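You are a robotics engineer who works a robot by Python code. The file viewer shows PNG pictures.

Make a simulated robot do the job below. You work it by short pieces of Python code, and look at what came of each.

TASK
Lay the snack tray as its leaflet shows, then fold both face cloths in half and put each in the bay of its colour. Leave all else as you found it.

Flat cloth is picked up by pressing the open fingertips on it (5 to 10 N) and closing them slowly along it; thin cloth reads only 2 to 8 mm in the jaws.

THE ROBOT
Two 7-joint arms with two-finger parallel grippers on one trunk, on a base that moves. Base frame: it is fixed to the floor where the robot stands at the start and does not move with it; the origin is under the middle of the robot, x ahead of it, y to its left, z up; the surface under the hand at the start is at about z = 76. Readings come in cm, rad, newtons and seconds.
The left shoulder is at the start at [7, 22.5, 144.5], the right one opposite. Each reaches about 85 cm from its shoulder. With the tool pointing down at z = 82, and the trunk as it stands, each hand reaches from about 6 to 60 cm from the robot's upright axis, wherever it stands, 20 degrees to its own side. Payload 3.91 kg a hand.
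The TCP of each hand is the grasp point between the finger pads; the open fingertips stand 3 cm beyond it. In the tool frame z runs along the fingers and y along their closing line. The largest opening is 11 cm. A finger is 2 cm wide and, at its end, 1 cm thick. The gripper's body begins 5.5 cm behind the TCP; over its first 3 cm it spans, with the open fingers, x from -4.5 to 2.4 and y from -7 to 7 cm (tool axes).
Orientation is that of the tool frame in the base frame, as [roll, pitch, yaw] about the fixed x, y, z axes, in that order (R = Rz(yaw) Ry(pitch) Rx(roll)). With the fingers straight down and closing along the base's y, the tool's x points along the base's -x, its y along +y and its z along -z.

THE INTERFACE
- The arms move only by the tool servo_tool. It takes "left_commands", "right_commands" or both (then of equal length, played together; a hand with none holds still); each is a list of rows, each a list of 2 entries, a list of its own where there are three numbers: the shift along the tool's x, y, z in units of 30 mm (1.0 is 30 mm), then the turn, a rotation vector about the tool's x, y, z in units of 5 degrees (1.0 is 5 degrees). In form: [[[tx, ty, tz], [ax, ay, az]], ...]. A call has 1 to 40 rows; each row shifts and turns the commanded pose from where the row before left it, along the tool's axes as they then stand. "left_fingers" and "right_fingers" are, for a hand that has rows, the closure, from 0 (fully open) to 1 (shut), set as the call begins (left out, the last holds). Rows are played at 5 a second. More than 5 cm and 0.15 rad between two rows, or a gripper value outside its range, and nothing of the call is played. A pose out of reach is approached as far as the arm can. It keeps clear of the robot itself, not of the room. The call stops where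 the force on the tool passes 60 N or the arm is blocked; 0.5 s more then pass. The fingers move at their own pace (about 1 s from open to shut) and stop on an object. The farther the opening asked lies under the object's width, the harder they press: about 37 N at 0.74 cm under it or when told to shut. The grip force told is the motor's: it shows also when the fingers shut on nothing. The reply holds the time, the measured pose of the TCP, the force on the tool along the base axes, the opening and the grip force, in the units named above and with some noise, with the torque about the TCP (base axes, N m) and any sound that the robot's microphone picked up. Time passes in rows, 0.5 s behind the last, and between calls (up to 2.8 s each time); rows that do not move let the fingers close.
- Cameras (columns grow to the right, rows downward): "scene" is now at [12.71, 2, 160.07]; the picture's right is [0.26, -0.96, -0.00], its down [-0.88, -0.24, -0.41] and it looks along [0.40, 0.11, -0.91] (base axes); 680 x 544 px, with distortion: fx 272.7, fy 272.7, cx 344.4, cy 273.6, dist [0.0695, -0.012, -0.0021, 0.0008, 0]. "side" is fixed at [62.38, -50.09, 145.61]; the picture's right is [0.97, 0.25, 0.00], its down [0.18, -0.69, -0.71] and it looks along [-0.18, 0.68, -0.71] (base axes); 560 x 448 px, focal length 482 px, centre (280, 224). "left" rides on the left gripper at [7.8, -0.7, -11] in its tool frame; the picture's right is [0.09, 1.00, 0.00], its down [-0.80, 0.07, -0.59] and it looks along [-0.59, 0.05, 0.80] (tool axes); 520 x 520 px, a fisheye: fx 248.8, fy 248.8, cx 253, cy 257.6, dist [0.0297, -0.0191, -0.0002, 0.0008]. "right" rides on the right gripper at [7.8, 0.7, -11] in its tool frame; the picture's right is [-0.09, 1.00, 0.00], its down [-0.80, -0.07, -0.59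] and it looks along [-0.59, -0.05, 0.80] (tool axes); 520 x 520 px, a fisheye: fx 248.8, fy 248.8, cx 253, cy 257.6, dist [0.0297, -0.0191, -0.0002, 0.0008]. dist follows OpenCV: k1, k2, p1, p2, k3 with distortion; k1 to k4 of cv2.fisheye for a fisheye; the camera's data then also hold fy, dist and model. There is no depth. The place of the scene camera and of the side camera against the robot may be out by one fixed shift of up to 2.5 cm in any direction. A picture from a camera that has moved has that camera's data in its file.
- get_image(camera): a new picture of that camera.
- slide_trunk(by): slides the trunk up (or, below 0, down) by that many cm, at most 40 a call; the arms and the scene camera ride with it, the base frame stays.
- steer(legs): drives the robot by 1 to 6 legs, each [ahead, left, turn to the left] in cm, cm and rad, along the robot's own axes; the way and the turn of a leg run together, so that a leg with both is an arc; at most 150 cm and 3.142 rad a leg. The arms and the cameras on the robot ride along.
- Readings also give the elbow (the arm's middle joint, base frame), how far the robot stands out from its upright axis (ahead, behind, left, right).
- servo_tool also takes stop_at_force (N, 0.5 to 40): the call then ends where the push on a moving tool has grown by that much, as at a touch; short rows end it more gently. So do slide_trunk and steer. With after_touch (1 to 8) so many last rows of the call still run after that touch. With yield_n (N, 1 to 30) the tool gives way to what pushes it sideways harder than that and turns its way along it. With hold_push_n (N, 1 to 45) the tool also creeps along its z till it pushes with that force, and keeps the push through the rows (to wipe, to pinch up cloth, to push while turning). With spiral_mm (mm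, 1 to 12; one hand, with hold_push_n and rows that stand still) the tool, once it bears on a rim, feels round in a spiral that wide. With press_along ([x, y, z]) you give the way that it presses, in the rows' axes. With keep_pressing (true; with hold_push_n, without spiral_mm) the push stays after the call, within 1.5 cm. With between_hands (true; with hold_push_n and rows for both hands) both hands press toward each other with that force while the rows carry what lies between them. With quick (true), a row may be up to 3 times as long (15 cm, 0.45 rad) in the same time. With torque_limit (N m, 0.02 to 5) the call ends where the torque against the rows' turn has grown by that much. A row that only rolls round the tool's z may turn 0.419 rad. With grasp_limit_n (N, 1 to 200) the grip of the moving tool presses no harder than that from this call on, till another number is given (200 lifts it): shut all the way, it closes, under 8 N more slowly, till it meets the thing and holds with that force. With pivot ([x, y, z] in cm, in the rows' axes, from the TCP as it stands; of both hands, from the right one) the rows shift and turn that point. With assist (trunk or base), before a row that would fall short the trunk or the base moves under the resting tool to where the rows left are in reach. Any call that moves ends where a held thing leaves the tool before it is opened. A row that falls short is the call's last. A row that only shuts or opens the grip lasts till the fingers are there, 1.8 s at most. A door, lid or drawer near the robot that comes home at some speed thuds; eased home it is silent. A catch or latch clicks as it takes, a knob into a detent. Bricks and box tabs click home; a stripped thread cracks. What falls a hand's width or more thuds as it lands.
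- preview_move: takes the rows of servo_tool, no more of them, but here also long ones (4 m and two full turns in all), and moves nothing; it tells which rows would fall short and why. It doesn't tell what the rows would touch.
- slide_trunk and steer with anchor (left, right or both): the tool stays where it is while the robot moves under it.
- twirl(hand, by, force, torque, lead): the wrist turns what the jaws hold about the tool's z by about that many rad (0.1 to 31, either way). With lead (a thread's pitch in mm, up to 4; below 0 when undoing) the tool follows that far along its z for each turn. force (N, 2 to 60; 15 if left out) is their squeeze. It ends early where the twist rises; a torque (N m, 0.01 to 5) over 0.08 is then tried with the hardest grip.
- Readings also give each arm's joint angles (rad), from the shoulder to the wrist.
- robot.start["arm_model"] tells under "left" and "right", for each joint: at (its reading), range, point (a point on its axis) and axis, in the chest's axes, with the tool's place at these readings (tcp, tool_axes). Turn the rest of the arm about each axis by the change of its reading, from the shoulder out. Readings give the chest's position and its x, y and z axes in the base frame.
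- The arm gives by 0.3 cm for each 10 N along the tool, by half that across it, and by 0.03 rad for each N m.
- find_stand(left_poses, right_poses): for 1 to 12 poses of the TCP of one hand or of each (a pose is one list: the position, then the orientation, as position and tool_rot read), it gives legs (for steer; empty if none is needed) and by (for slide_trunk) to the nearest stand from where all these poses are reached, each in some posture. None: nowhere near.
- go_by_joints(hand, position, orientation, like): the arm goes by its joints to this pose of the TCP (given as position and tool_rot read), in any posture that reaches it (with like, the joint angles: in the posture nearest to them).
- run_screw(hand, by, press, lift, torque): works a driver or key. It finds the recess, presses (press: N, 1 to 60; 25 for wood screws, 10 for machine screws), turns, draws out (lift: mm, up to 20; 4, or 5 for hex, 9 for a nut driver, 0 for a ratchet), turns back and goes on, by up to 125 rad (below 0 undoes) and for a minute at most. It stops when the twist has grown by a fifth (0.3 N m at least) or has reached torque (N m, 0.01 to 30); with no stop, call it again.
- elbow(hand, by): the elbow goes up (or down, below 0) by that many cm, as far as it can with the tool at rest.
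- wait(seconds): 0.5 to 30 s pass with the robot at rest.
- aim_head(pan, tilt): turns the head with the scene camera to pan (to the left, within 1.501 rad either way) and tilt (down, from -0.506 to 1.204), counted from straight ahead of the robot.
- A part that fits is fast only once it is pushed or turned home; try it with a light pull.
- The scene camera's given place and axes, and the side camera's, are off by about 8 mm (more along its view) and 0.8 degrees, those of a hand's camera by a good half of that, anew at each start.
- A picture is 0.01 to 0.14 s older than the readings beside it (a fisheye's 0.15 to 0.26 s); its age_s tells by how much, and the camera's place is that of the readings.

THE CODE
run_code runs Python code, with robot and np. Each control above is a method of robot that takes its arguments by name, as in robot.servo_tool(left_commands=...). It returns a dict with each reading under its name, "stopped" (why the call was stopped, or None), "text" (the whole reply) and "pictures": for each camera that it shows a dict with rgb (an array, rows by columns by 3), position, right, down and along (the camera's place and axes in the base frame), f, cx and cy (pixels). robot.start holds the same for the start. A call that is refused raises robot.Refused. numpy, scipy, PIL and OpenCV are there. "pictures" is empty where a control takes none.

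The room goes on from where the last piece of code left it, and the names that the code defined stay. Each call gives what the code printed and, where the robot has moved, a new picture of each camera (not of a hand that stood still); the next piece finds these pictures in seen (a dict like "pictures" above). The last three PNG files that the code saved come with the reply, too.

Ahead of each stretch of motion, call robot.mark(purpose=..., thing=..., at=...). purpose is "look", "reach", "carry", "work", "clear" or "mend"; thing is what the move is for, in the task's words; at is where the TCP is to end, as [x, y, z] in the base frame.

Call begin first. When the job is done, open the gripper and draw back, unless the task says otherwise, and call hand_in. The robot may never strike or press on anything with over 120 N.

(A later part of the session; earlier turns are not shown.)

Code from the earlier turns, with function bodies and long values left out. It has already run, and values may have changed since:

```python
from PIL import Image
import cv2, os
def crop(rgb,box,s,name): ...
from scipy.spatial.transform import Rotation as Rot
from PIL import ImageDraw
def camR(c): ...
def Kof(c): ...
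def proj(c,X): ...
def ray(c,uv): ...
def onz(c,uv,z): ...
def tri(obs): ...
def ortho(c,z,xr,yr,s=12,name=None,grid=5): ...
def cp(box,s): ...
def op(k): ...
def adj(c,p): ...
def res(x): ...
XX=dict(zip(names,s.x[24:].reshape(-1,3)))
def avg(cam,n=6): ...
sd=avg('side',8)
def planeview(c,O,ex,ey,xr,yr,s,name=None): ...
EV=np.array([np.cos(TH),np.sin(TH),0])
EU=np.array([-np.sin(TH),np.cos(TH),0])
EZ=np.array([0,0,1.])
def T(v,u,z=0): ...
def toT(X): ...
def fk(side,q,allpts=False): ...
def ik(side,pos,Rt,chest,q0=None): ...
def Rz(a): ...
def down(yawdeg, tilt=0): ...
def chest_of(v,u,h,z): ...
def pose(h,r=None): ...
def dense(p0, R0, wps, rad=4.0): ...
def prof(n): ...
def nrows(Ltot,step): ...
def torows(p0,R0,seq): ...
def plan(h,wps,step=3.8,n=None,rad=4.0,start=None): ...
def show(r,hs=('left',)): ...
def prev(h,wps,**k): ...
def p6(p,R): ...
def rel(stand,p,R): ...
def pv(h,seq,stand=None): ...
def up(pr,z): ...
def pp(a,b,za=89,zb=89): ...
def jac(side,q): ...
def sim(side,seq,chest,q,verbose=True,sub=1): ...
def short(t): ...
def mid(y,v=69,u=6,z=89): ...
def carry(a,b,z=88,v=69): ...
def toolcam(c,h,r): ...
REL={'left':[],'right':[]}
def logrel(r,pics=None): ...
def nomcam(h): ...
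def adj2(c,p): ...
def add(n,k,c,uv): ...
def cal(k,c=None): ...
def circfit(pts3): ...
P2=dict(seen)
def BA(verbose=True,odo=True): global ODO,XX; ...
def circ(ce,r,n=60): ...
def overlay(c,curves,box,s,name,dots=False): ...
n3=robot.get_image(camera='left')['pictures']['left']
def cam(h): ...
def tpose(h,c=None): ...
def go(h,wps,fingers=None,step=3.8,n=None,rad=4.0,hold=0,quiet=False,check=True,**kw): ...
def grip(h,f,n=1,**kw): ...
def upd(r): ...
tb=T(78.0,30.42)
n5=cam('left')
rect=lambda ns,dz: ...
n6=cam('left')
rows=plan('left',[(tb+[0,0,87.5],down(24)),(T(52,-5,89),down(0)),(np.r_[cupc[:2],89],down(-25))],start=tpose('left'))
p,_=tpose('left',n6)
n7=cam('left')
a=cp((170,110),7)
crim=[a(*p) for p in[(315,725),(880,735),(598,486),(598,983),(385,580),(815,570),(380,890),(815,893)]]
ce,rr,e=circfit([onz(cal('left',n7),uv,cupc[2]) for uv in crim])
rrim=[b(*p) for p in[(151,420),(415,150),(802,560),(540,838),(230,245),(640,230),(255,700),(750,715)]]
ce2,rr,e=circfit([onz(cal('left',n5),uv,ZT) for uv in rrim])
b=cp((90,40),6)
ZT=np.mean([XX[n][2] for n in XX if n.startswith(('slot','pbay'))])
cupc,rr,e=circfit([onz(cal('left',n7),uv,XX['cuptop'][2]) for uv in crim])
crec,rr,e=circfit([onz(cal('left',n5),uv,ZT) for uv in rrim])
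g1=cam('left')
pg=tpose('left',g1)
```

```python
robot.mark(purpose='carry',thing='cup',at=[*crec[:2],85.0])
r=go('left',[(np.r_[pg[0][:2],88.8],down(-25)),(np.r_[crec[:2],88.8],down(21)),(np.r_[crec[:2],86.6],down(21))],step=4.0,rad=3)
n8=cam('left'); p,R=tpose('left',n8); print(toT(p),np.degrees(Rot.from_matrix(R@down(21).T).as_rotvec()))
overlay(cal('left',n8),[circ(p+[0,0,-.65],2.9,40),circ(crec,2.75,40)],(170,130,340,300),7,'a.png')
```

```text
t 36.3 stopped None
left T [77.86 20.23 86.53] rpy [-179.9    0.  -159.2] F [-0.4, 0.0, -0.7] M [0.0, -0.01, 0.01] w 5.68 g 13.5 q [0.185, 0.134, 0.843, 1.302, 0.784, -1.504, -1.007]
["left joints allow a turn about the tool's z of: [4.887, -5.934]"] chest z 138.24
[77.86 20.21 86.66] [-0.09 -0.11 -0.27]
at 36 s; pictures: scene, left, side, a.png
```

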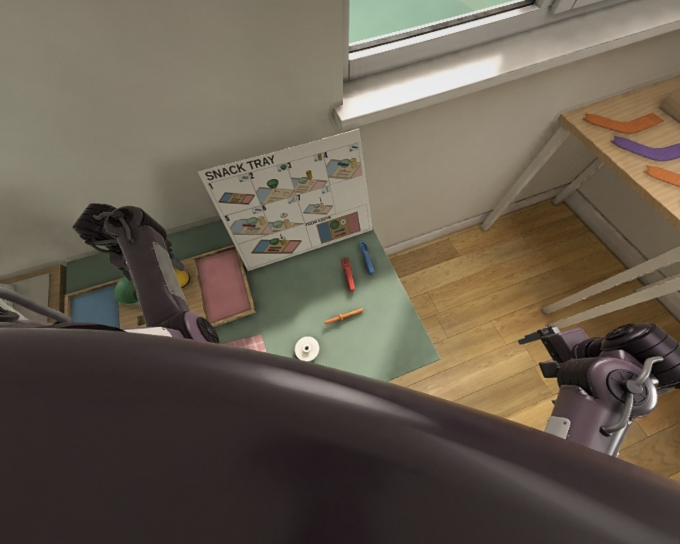

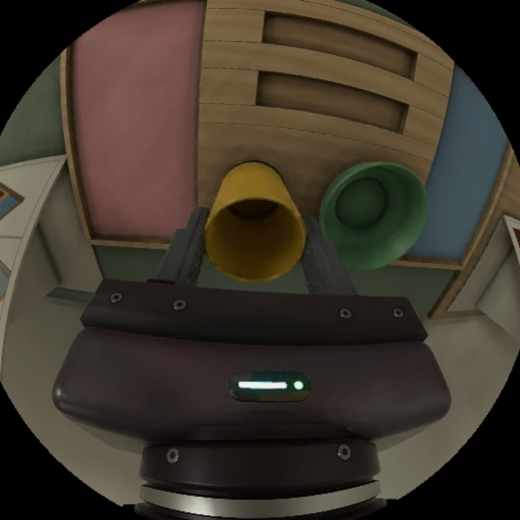

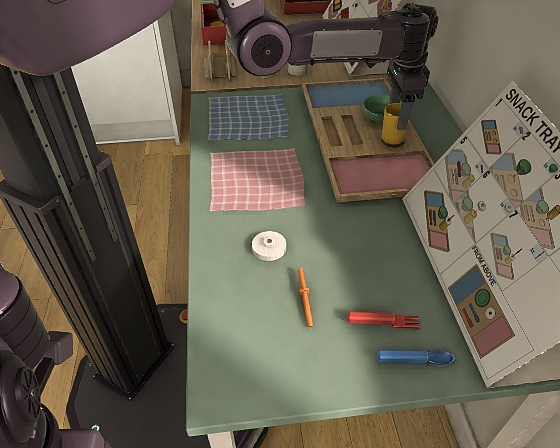

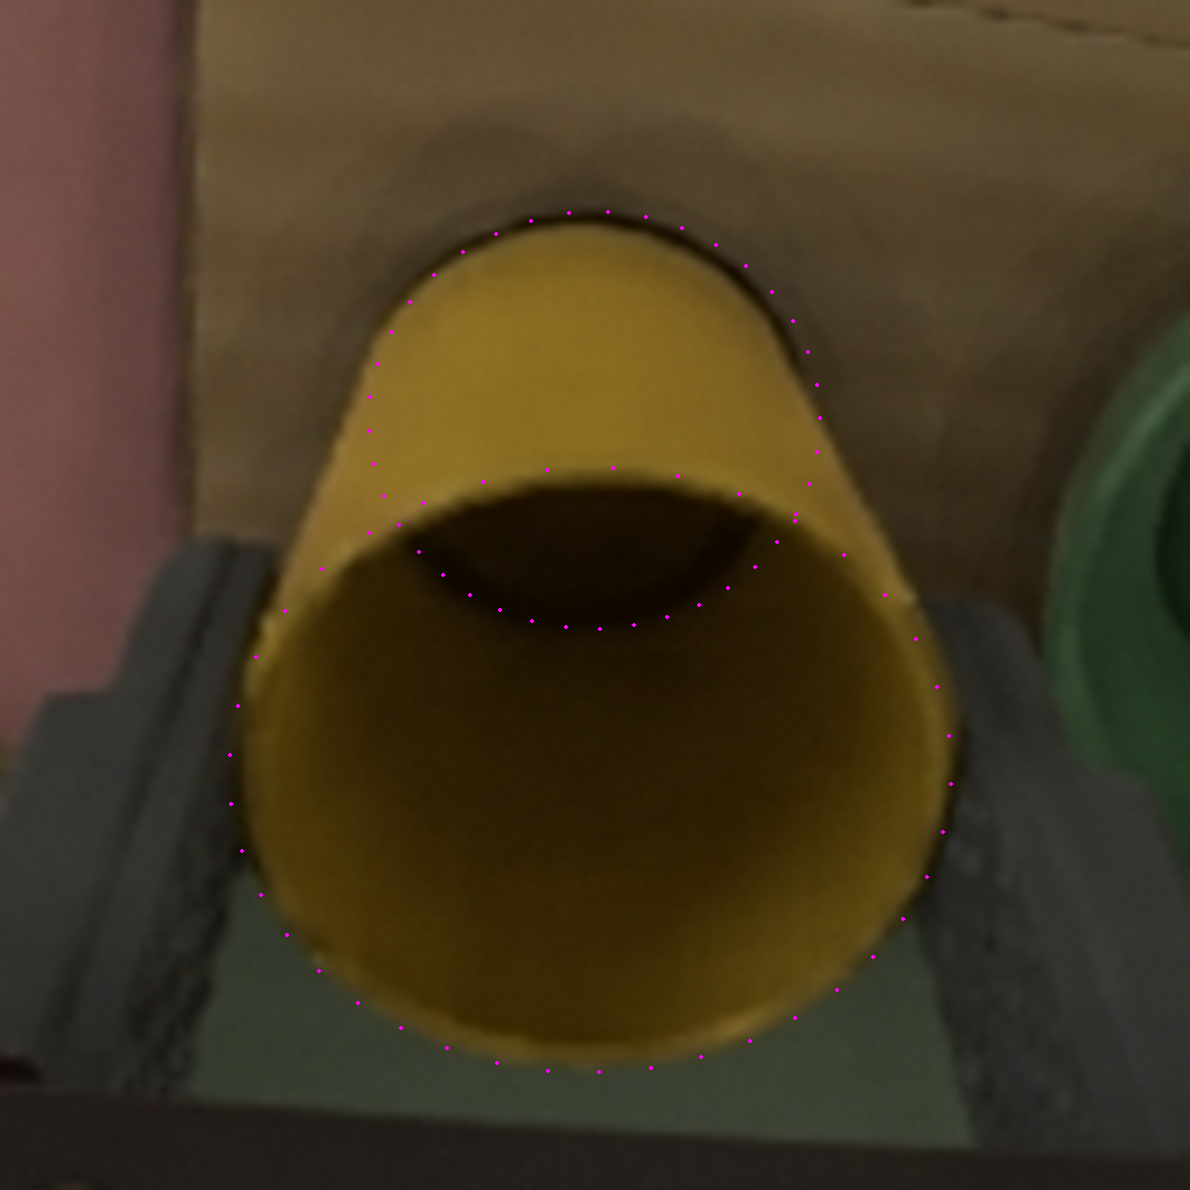

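```python
tc_=T(77.97,20.3)
r=go('left',[(tc_+[0,0,86.0],down(21)),(tc_+[0,0,84.0],down(21))],step=0.4,stop_at_force=4,rad=.3)
print(toT(tpose('left')[0]))
```

```text
t 38.2 stopped stopped in row 7 (left hand): the force on the tool changed by as much as was asked; the commanded pose now lies on the row's line, as far along as the tool got
left T [77.86 20.47 84.92] rpy [ 180.    -0.2 -158.6] F [0.7, 0.5, -0.1] M [0.0, -0.06, 0.0] w 5.68 g 13.5 q [0.215, 0.126, 0.881, 1.246, 0.754, -1.447, -1.002]
["left joints allow a turn about the tool's z of: [4.712, -5.76]", "stopped in row 7 (left hand): the force on the tool changed by as much as was asked; the commanded pose now lies on the row's line, as far along as the tool got"] chest z 138.23
[78.02 20.33 84.92]
at 38 s; pictures: scene, left, side
```

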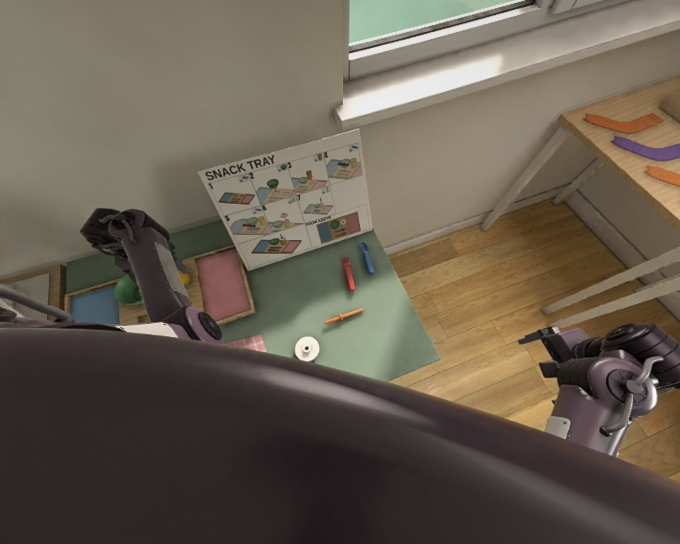

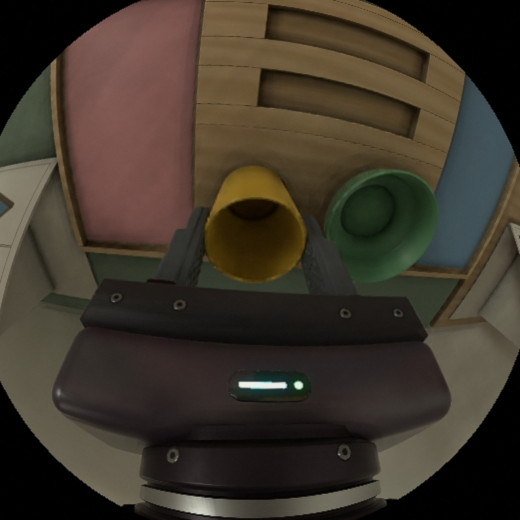

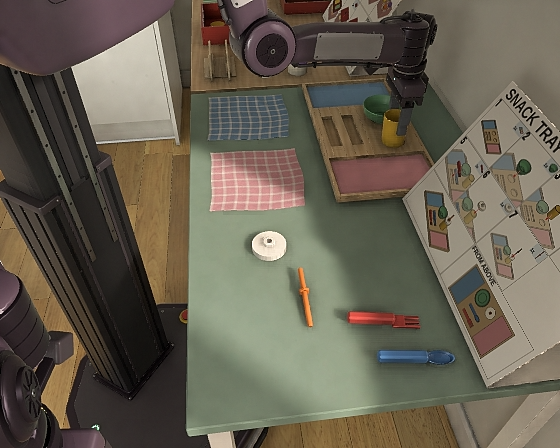

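```python
robot.mark(purpose='clear',thing='cup',at=(tc_+[0,0,89]).tolist())
r=grip('left',0.32)
def orthoT(c,z,vr,ur,s=20,name=None,grid=2,gain=1.0):
    vs=np.arange(vr[1],vr[0],-1/s); us=np.arange(ur[1],ur[0],-1/s)
    U,V=np.meshgrid(us,vs); G=V[...,None]*EV+U[...,None]*EU+z*EZ
    uv=proj(c,G).astype(np.float32)
    im=cv2.remap(np.ascontiguousarray(c['rgb']),uv[...,0],uv[...,1],cv2.INTER_CUBIC)
    im=Image.fromarray(np.clip(im*gain,0,255).astype(np.uint8))
    if grid:
        d=ImageDraw.Draw(im,'RGBA')
        for x in np.arange(np.ceil(vr[0]/grid)*grid,vr[1],grid):
            r=(vr[1]-x)*s; d.line([(0,r),(im.width,r)],fill=(255,255,255,50)); d.text((2,r),'%g'%x,fill=(255,255,0,255))
        for y in np.arange(np.ceil(ur[0]/grid)*grid,ur[1],grid):
            r=(ur[1]-y)*s; d.line([(r,0),(r,im.height)],fill=(255,255,255,50)); d.text((r+2,2),'%g'%y,fill=(255,255,0,255))
    if name: im.save(name)
    return im
def hcat(ims,name):
    W=sum(i.width for i in ims); H=max(i.height for i in ims); o=Image.new('RGB',(W,H)); x=0
    for i in ims: o.paste(i,(x,0)); x+=i.width
    o.save(name)
hcat([orthoT(cal(k,c),76.5,(56,74),(-38,-22),30,gain=1.3) for k,c in[('side',sd),('scene',P2['scene']),('left',n3)]],'a.png')
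```

```text
t 39.1 stopped None
left T [77.83 20.45 84.91] rpy [ 180.    -0.3 -158.6] F [1.4, -0.1, 0.3] M [-0.01, 0.01, 0.0] w 7.46 g 0.2 q [0.215, 0.126, 0.883, 1.246, 0.754, -1.447, -1.002]
["left joints allow a turn about the tool's z of: [4.712, -5.76]"] chest z 138.24
at 39 s; pictures: scene, left, side, a.png
```

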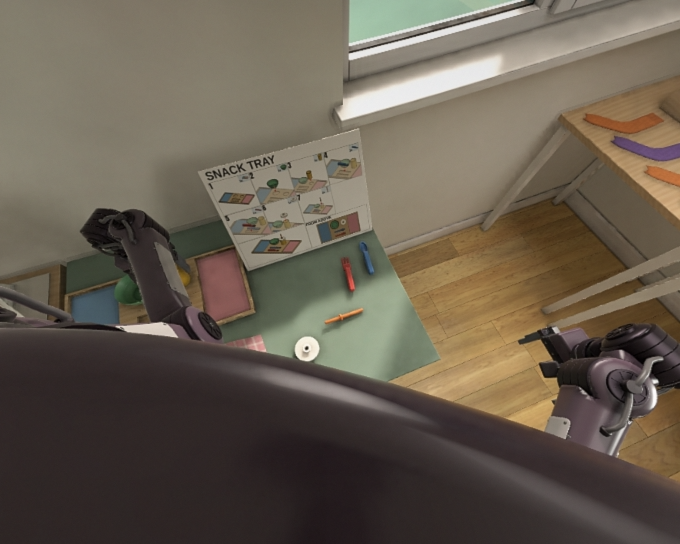

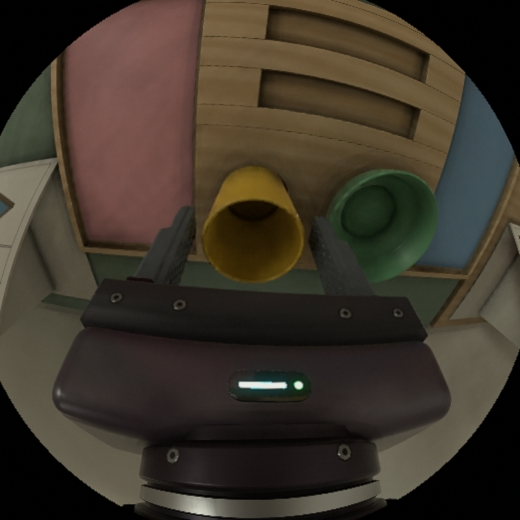

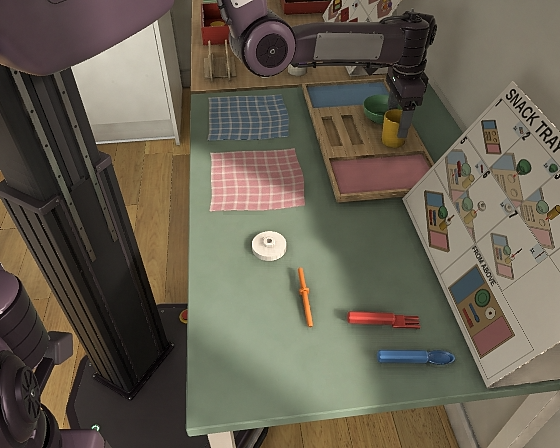

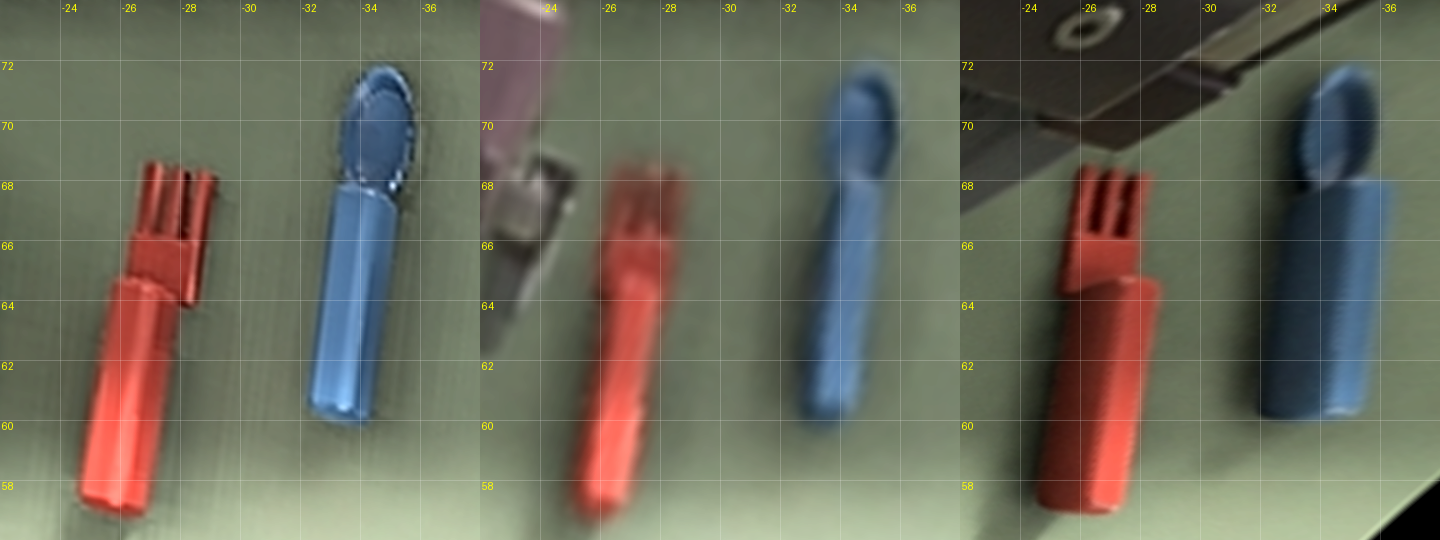

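```python
sp=T(64.9,-34.0); ys=14.4
robot.mark(purpose='reach',thing='spoon',at=[*sp[:2],79.3])
wp=[(tc_+[0,0,89.5],down(21)),(T(68,5,88),down(19)),(sp+[0,0,84.5],down(ys)),(sp+[0,0,82.5],down(ys))]
print(robot.preview_move(left_commands=plan('left',wp+[(sp+[0,0,79.3],down(ys))],start=tpose('left')))['text'])
r=go('left',wp,step=4.2,rad=2.2)
n9=cam('left')
orthoT(cal('left',n9),76.5,(56,74),(-42,-22),45,'a.png',gain=1.3)
```

```text
every row is in reach
t 45.0 stopped None
left T [ 64.88 -34.07  82.37] rpy [ 179.6    0.  -165.5] F [-0.3, 1.0, 0.2] M [-0.01, 0.0, 0.0] w 7.46 g 0.0 q [0.443, -0.162, -0.325, 0.853, 0.024, -1.325, 0.852]
["left joints allow a turn about the tool's z of: [6.283, 0.0]"] chest z 138.19
at 45 s; pictures: scene, left, side, a.png
```

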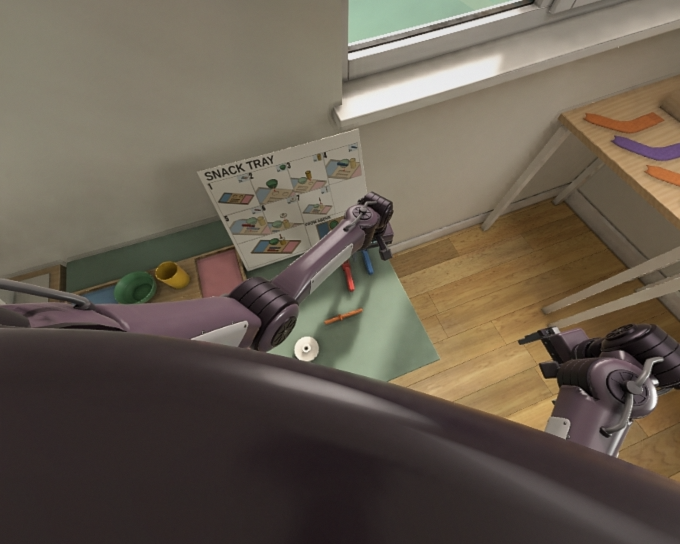

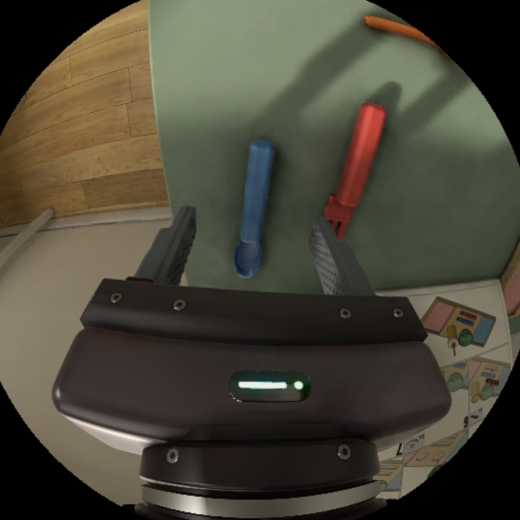

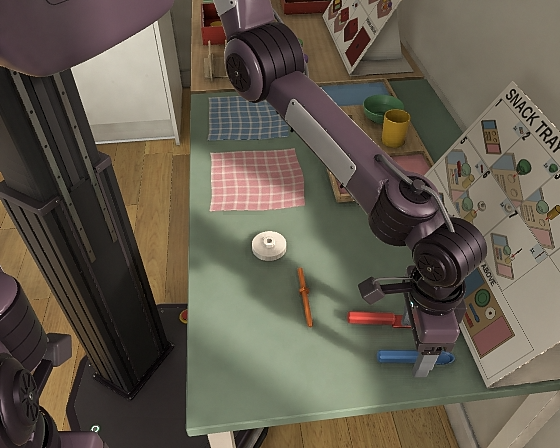

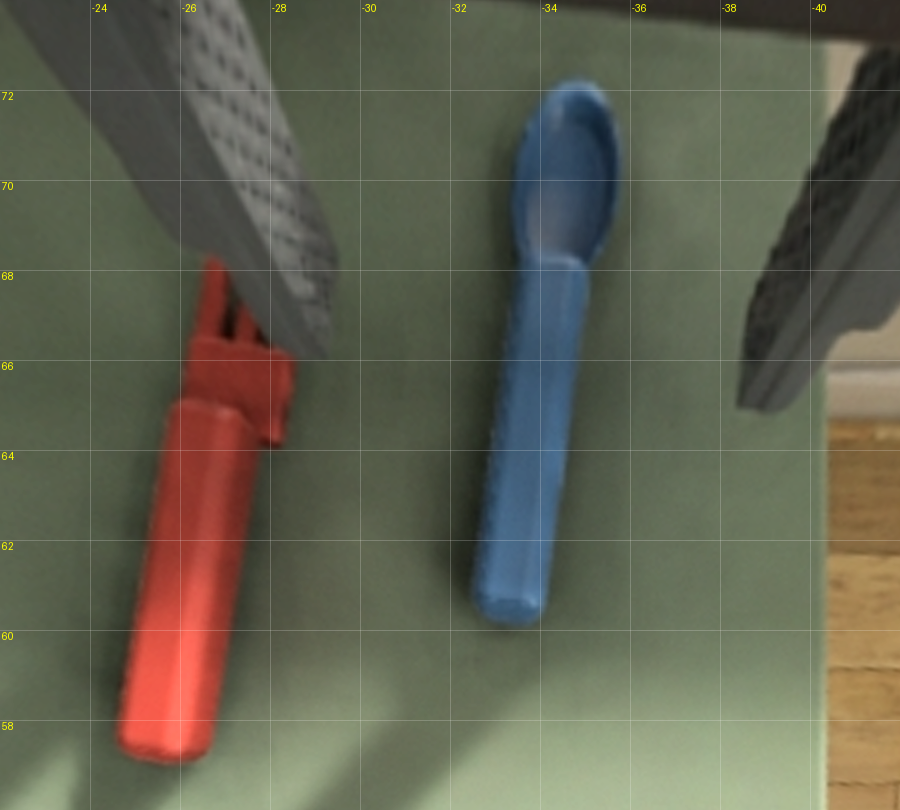

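```python
sp=T(64.9,-33.9); ys=13.8
r=go('left',[(sp+[0,0,79.25],down(ys))],step=1.0,fingers=0.6,stop_at_force=4)
r=grip('left',1,grasp_limit_n=20)
g2=cam('left'); pg=tpose('left',g2); print(toT(pg[0]),np.degrees(Rot.from_matrix(pg[1]@down(ys).T).as_rotvec()))
orthoT(cal('left',g2),76.5,(56,74),(-42,-22),45,'a.png',gain=1.3)
```

```text
t 47.2 stopped None
left T [ 64.68 -33.97  78.98] rpy [-179.7   -0.3 -166.5] F [1.1, 0.1, 0.2] M [0.03, -0.02, -0.02] w 4.38 g 0.0 q [0.496, -0.18, -0.298, 0.672, 0.009, -1.19, 0.836]
["left joints allow a turn about the tool's z of: [4.887, 0.0]"] chest z 138.19
t 49.0 stopped None
left T [ 64.69 -33.95  78.98] rpy [-180.     0.1 -166.5] F [0.2, 0.3, 0.7] M [0.01, 0.01, 0.04] w 1.53 g 17.7 q [0.497, -0.18, -0.307, 0.667, 0.016, -1.19, 0.838]
["left joints allow a turn about the tool's z of: [4.887, 0.0]"] chest z 138.19
[ 64.81 -33.95  78.93] [ 0.06 -0.01 -0.36]
at 49 s; pictures: scene, left, side, a.png
```

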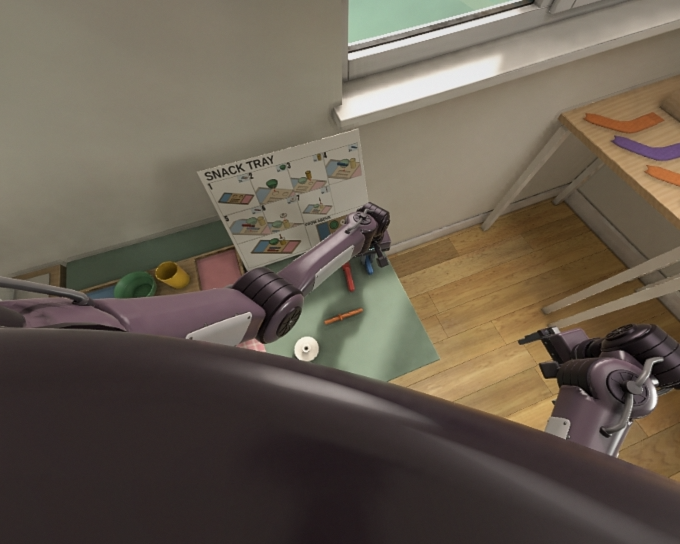

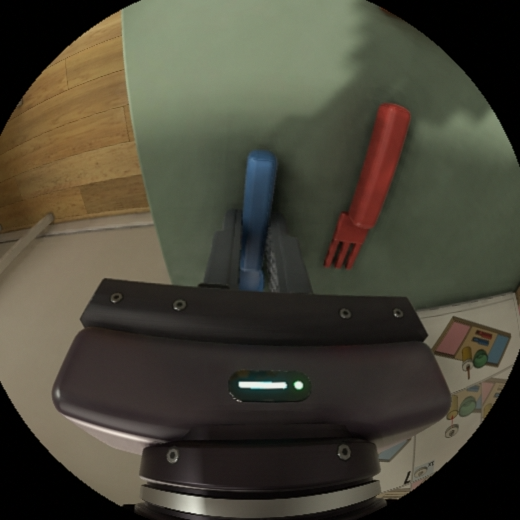

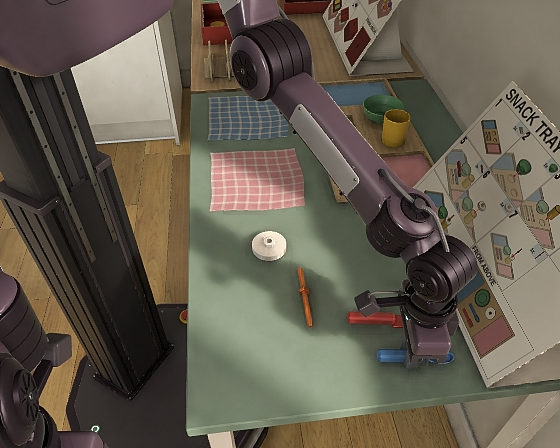

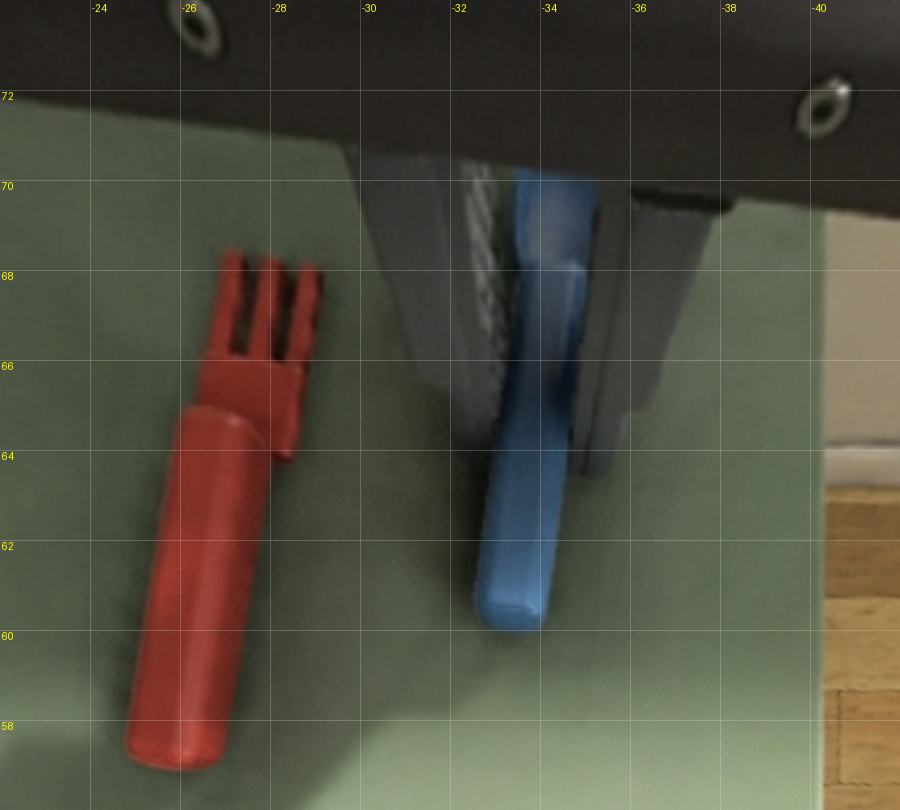

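```python
s2=np.mean([XX[n] for n in['slot2NR','slot2NL','slot2FL','slot2FR']],0); s1=np.mean([XX[n] for n in['slot1NR','slot1NL','slot1FL','slot1FR']],0)
print(toT(s2),toT(s1))
tp=np.r_[s2[:2],0]+1.3*EU
robot.mark(purpose='carry',thing='spoon',at=[*tp[:2],80.6])
r=go('left',[(np.r_[pg[0][:2],84],down(ys)),(T(66,5,85),down(-40)),(tp+[0,0,84.5],down(-69)),(tp+[0,0,82.0],down(-69))],step=4.0,rad=2.2,hold=1)
n10=cam('left'); p,R=tpose('left',n10); print(toT(p),np.degrees(Rot.from_matrix(R@down(-69).T).as_rotvec()))
hcat([orthoT(cal('left',n10),z,(62,76),(17,36),38,gain=1.5,grid=1) for z in (ZT,p[2]-2.43)],'a.png')
crop(seen['side']['rgb'],(310,90,420,170),9,'b.png')
```

```text
[69.46 26.19 77.6 ] [64.48 26.18 77.59]
t 53.9 stopped None
left T [69.26 27.45 81.76] rpy [180.    0.2 111.3] F [-0.3, -0.4, 0.3] M [-0.03, 0.01, -0.02] w 1.53 g 18.4 q [-0.223, 0.297, 1.03, 1.248, -1.103, -1.18, -0.888]
["left joints allow a turn about the tool's z of: [3.316, -6.283]"] chest z 138.27
[69.26 27.66 81.91] [-0.22 -0.03  0.36]
at 54 s; pictures: scene, left, side, a.png, b.png
```

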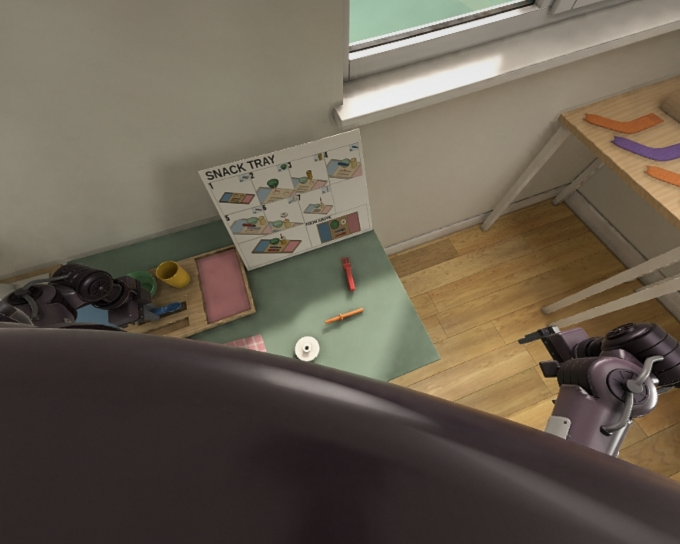

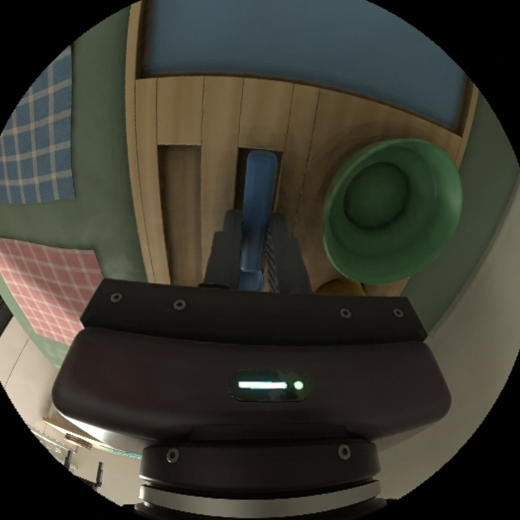

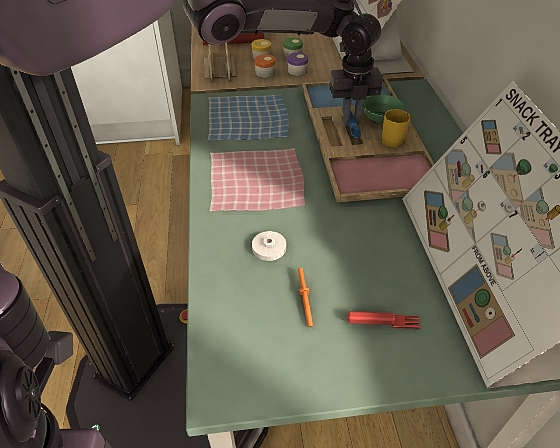

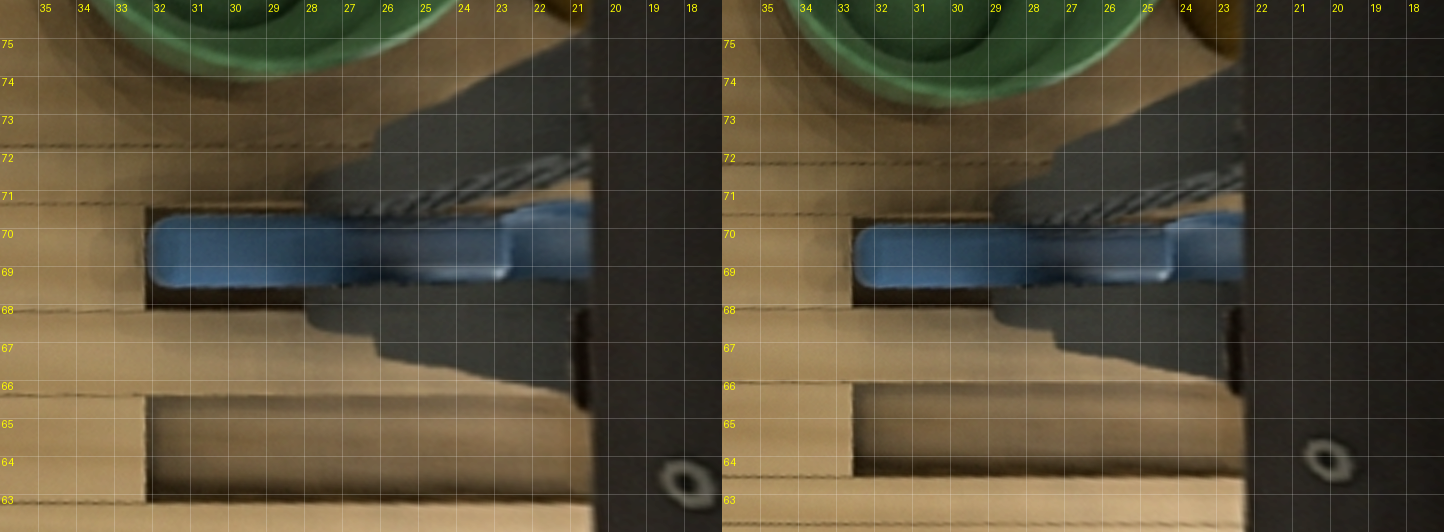

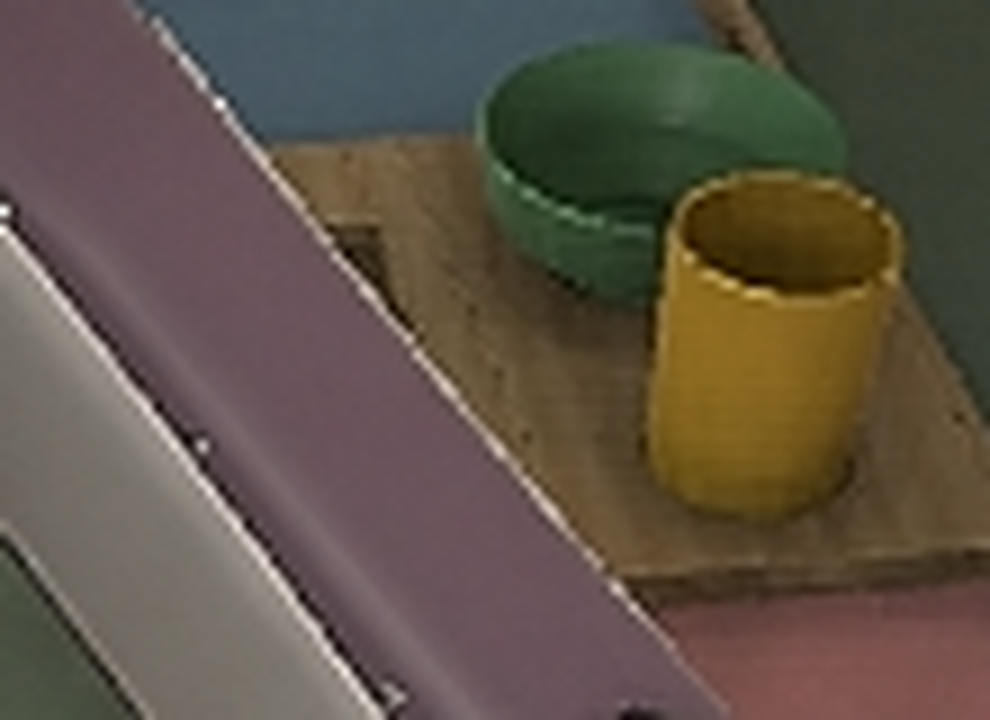

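```python
print(n5['position'],n6['position'],n5['along']-n6['along'])
print(nomcam('left')['position'],len(REL['left']),np.mean([x[0] for x in REL['left']],0),np.std([x[0] for x in REL['left']],0))
print(np.degrees(np.std([Rot.from_matrix(x[1]@camR(nomcam('left')).T).as_rotvec() for x in REL['left']],0)))
crop(n10['rgb'],(110,50,310,190),7,'a.png'); crop(n10['rgb'],(400,50,520,190),7,'b.png')
crop(seen['side']['rgb'],(310,90,420,170),9,'c.png')
```

```text
[55.13 52.55 93.12] [55.13 52.5  93.1 ] [0. 0. 0.]
[  7.75  -0.65 -11.05] 17 [  7.72  -0.65 -11.1 ] [0.12 0.09 0.07]
[0.07 0.11 0.09]
at 54 s; pictures: a.png, b.png, c.png
```

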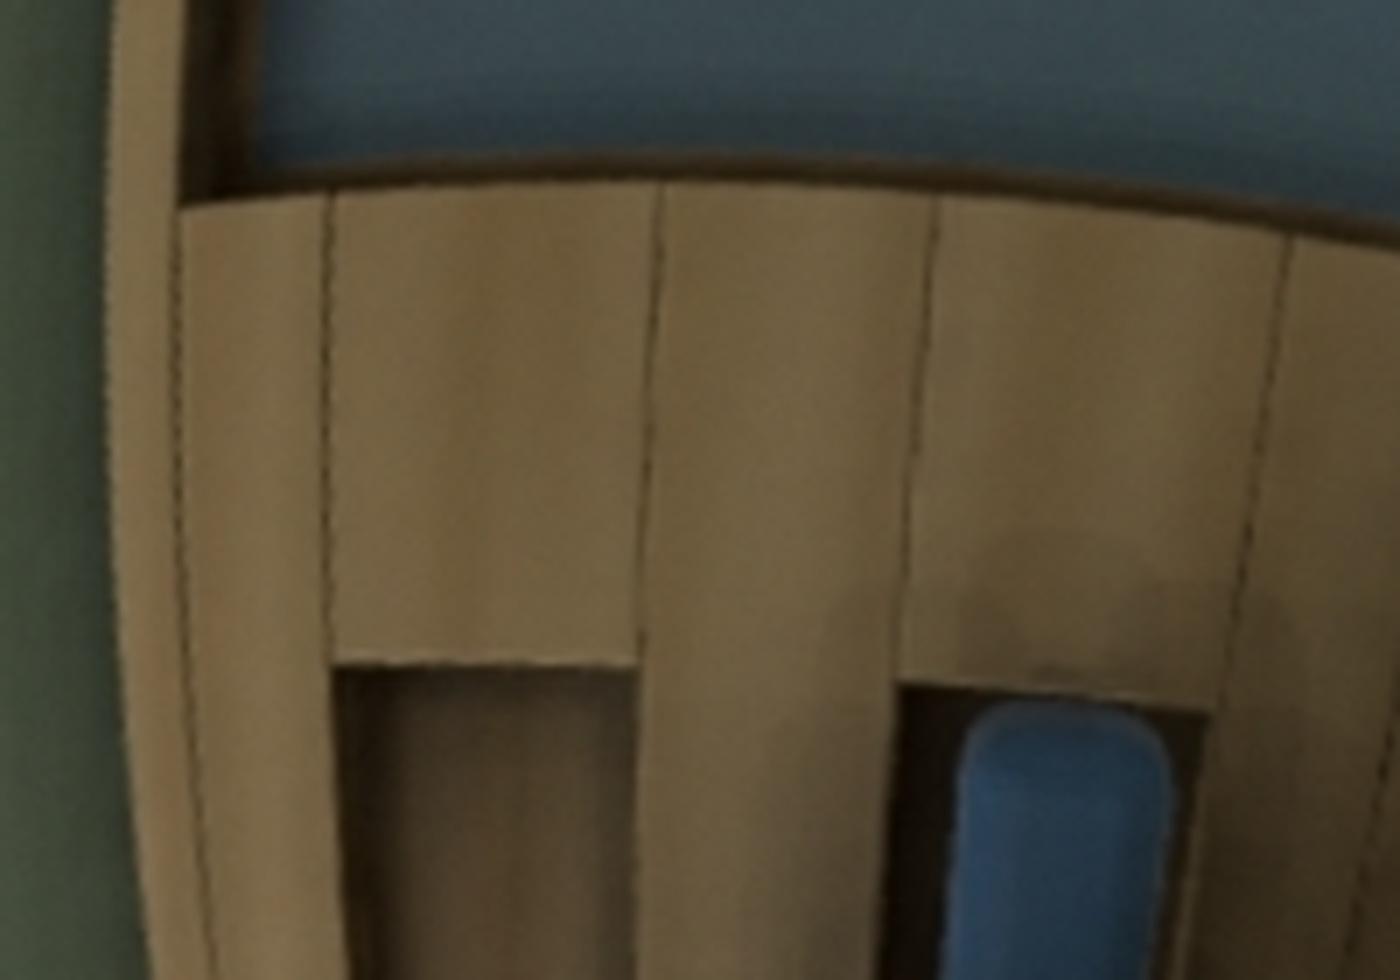

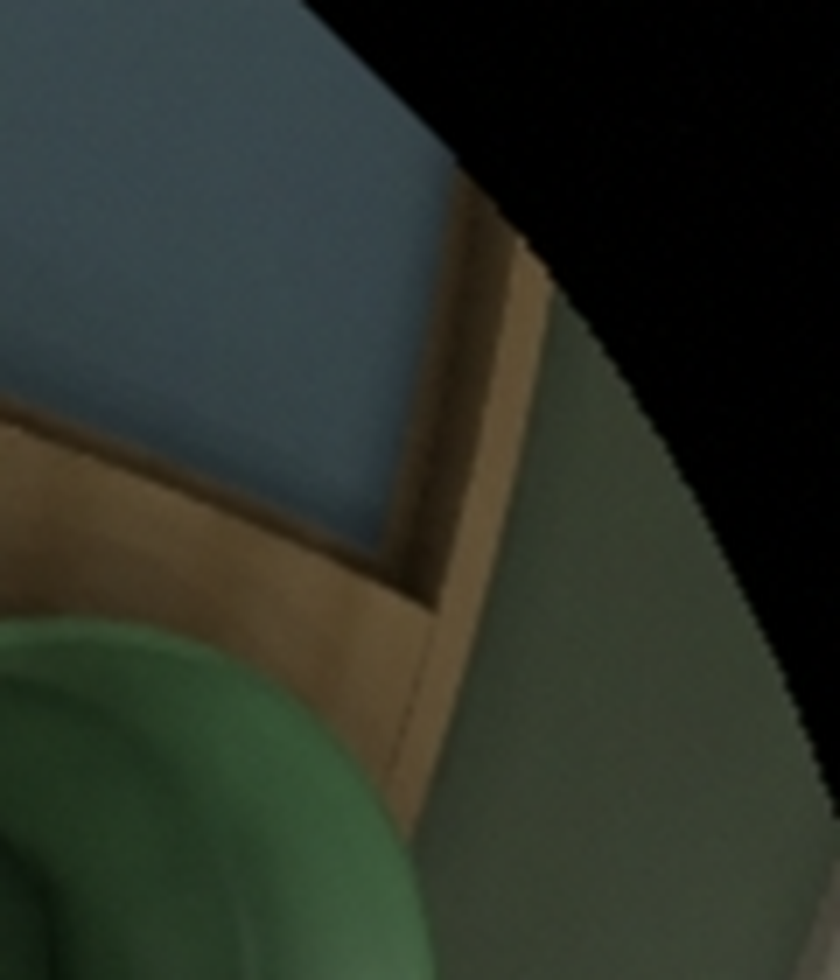

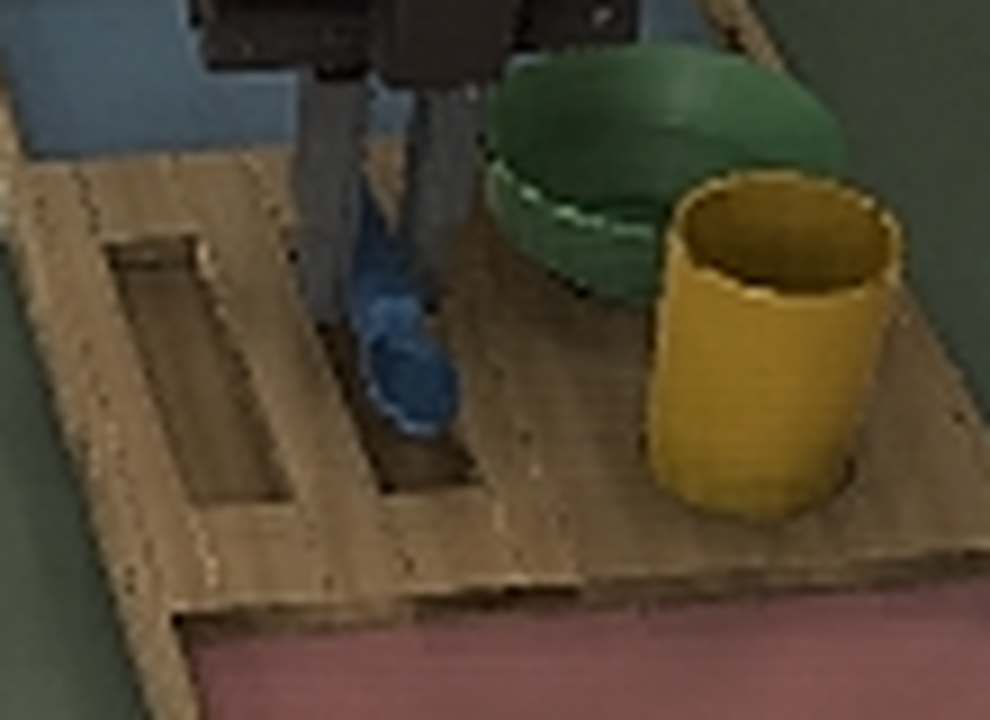

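```python
Rn=Rz(np.radians(-0.6))@R; q=p-0.5*EU-0.05*EV
r=go('left',[(np.r_[q[:2],81.3],Rn),(np.r_[q[:2],80.0],Rn)],step=0.35,stop_at_force=3,rad=.3)
n11=cam('left'); p,R=tpose('left',n11); print(toT(p))
hcat([orthoT(cal('left',n11),z,(62,76),(17,36),38,gain=1.5,grid=1) for z in (ZT,p[2]-2.43)],'a.png')
crop(cam('side')['rgb'],(310,90,420,170),9,'b.png')
```

```text
t 55.6 stopped stopped in row 6 (left hand): the force on the tool changed by as much as was asked; the commanded pose now lies on the row's line, as far along as the tool got
left T [69.18 27.03 81.07] rpy [-179.9    0.2  110.8] F [0.4, -0.3, 1.1] M [0.03, -0.01, -0.03] w 1.53 g 17.7 q [-0.234, 0.298, 1.0, 1.237, -1.07, -1.157, -0.901]
["left joints allow a turn about the tool's z of: [3.316, -6.283]", "stopped in row 6 (left hand): the force on the tool changed by as much as was asked; the commanded pose now lies on the row's line, as far along as the tool got"] chest z 138.27
[69.25 27.17 80.9 ]
at 56 s; pictures: scene, left, side, a.png, b.png
```

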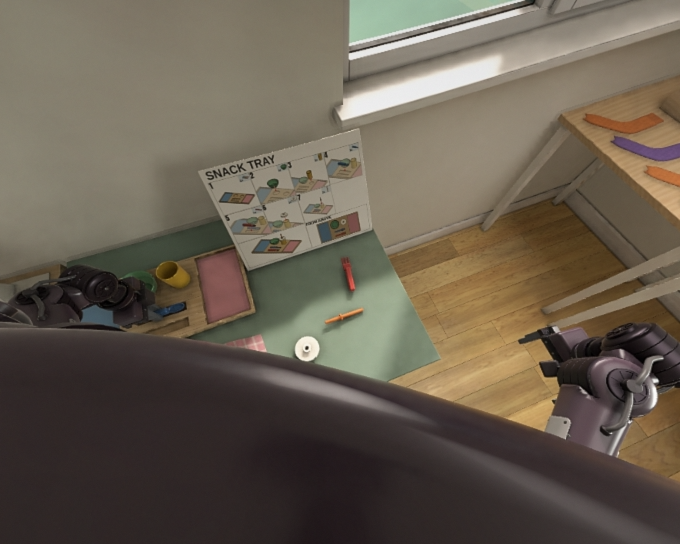

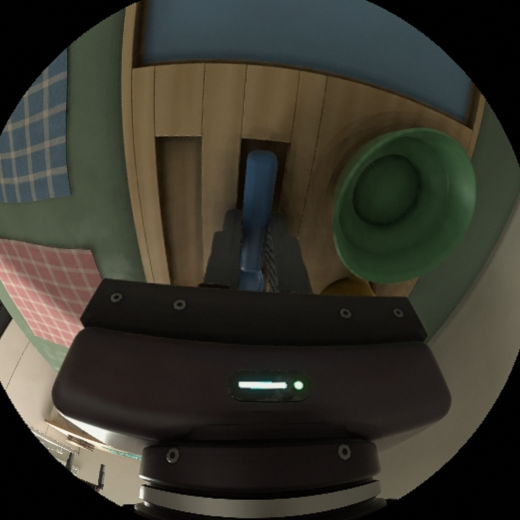

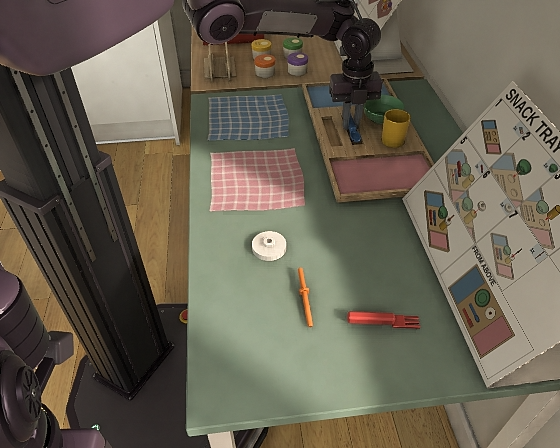

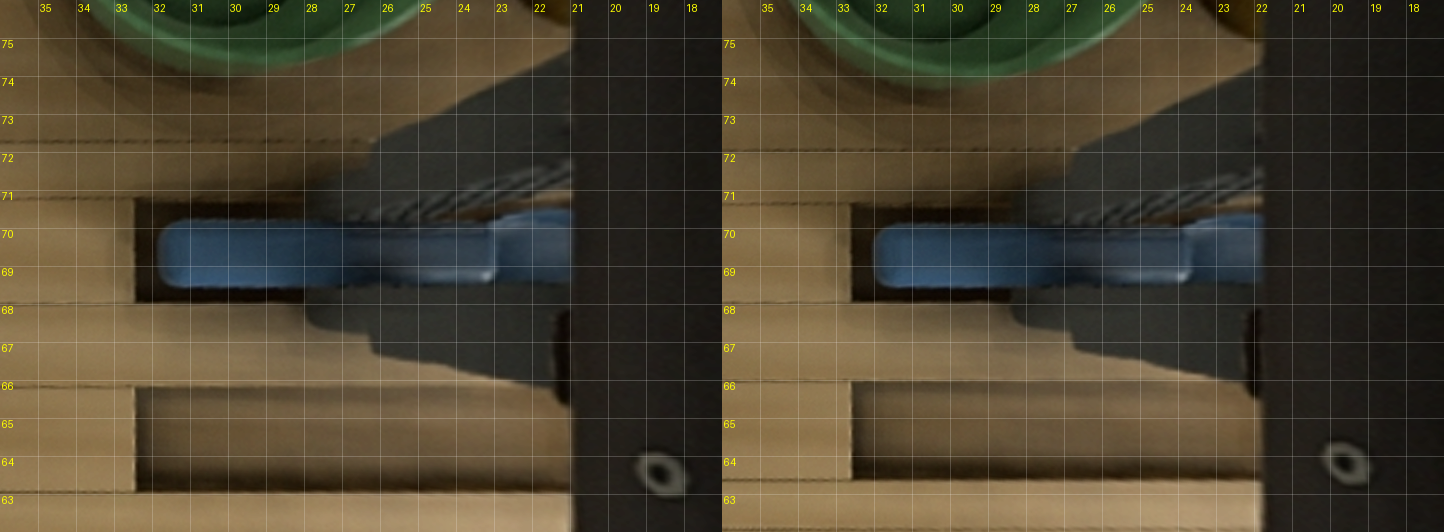

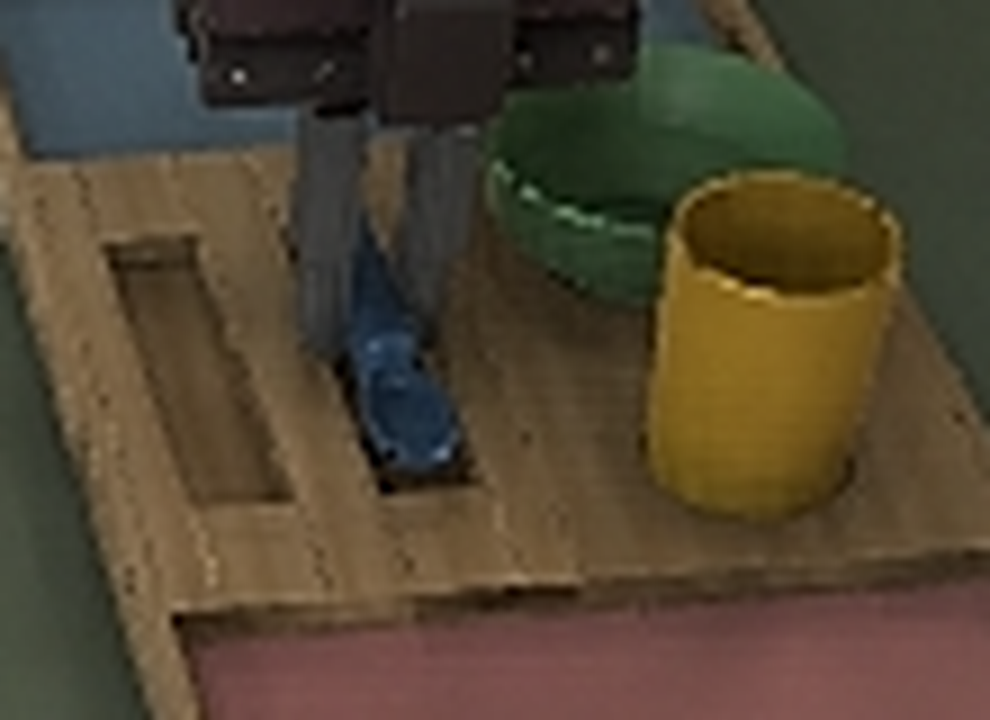

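```python
cs=cal('side',cam('side')); f=cp((310,90),9)
for z in(77.7,78.1,78.4): print(z,toT(onz(cs,f(422,472),z)))
print('slot end',toT(onz(cs,f(380,492),ZT)),toT(onz(cs,f(478,483),ZT)))
# head height from the table pictures
f2=cp((215,220),5)
for z in(75.9,76.3,76.6): print(z,'side',toT(onz(cal('side',sd),f2(1200,692),z)),'n9',toT(onz(cal('left',n9),proj(cal('left',n9),T(72.25,-34.9,76.5)),z)),'n3',toT(onz(cal('left',n3),proj(cal('left',n3),T(71.7,-35.1,76.5)),z)))
```

```text
77.7 [69.31 20.61 77.7 ]
78.1 [69.14 20.07 78.1 ]
78.4 [69.   19.66 78.4 ]
slot end [68.07 19.99 77.62] [70.67 20.08 77.62]
75.9 side [ 72.04 -34.72  75.9 ] n9 [ 72.79 -34.93  75.9 ] n3 [ 72.17 -36.05  75.9 ]
76.3 side [ 71.85 -34.92  76.3 ] n9 [ 72.43 -34.91  76.3 ] n3 [ 71.86 -35.42  76.3 ]
76.6 side [ 71.71 -35.08  76.6 ] n9 [ 72.16 -34.9   76.6 ] n3 [ 71.63 -34.95  76.6 ]
at 56 s; pictures: none, as the robot has not moved
```

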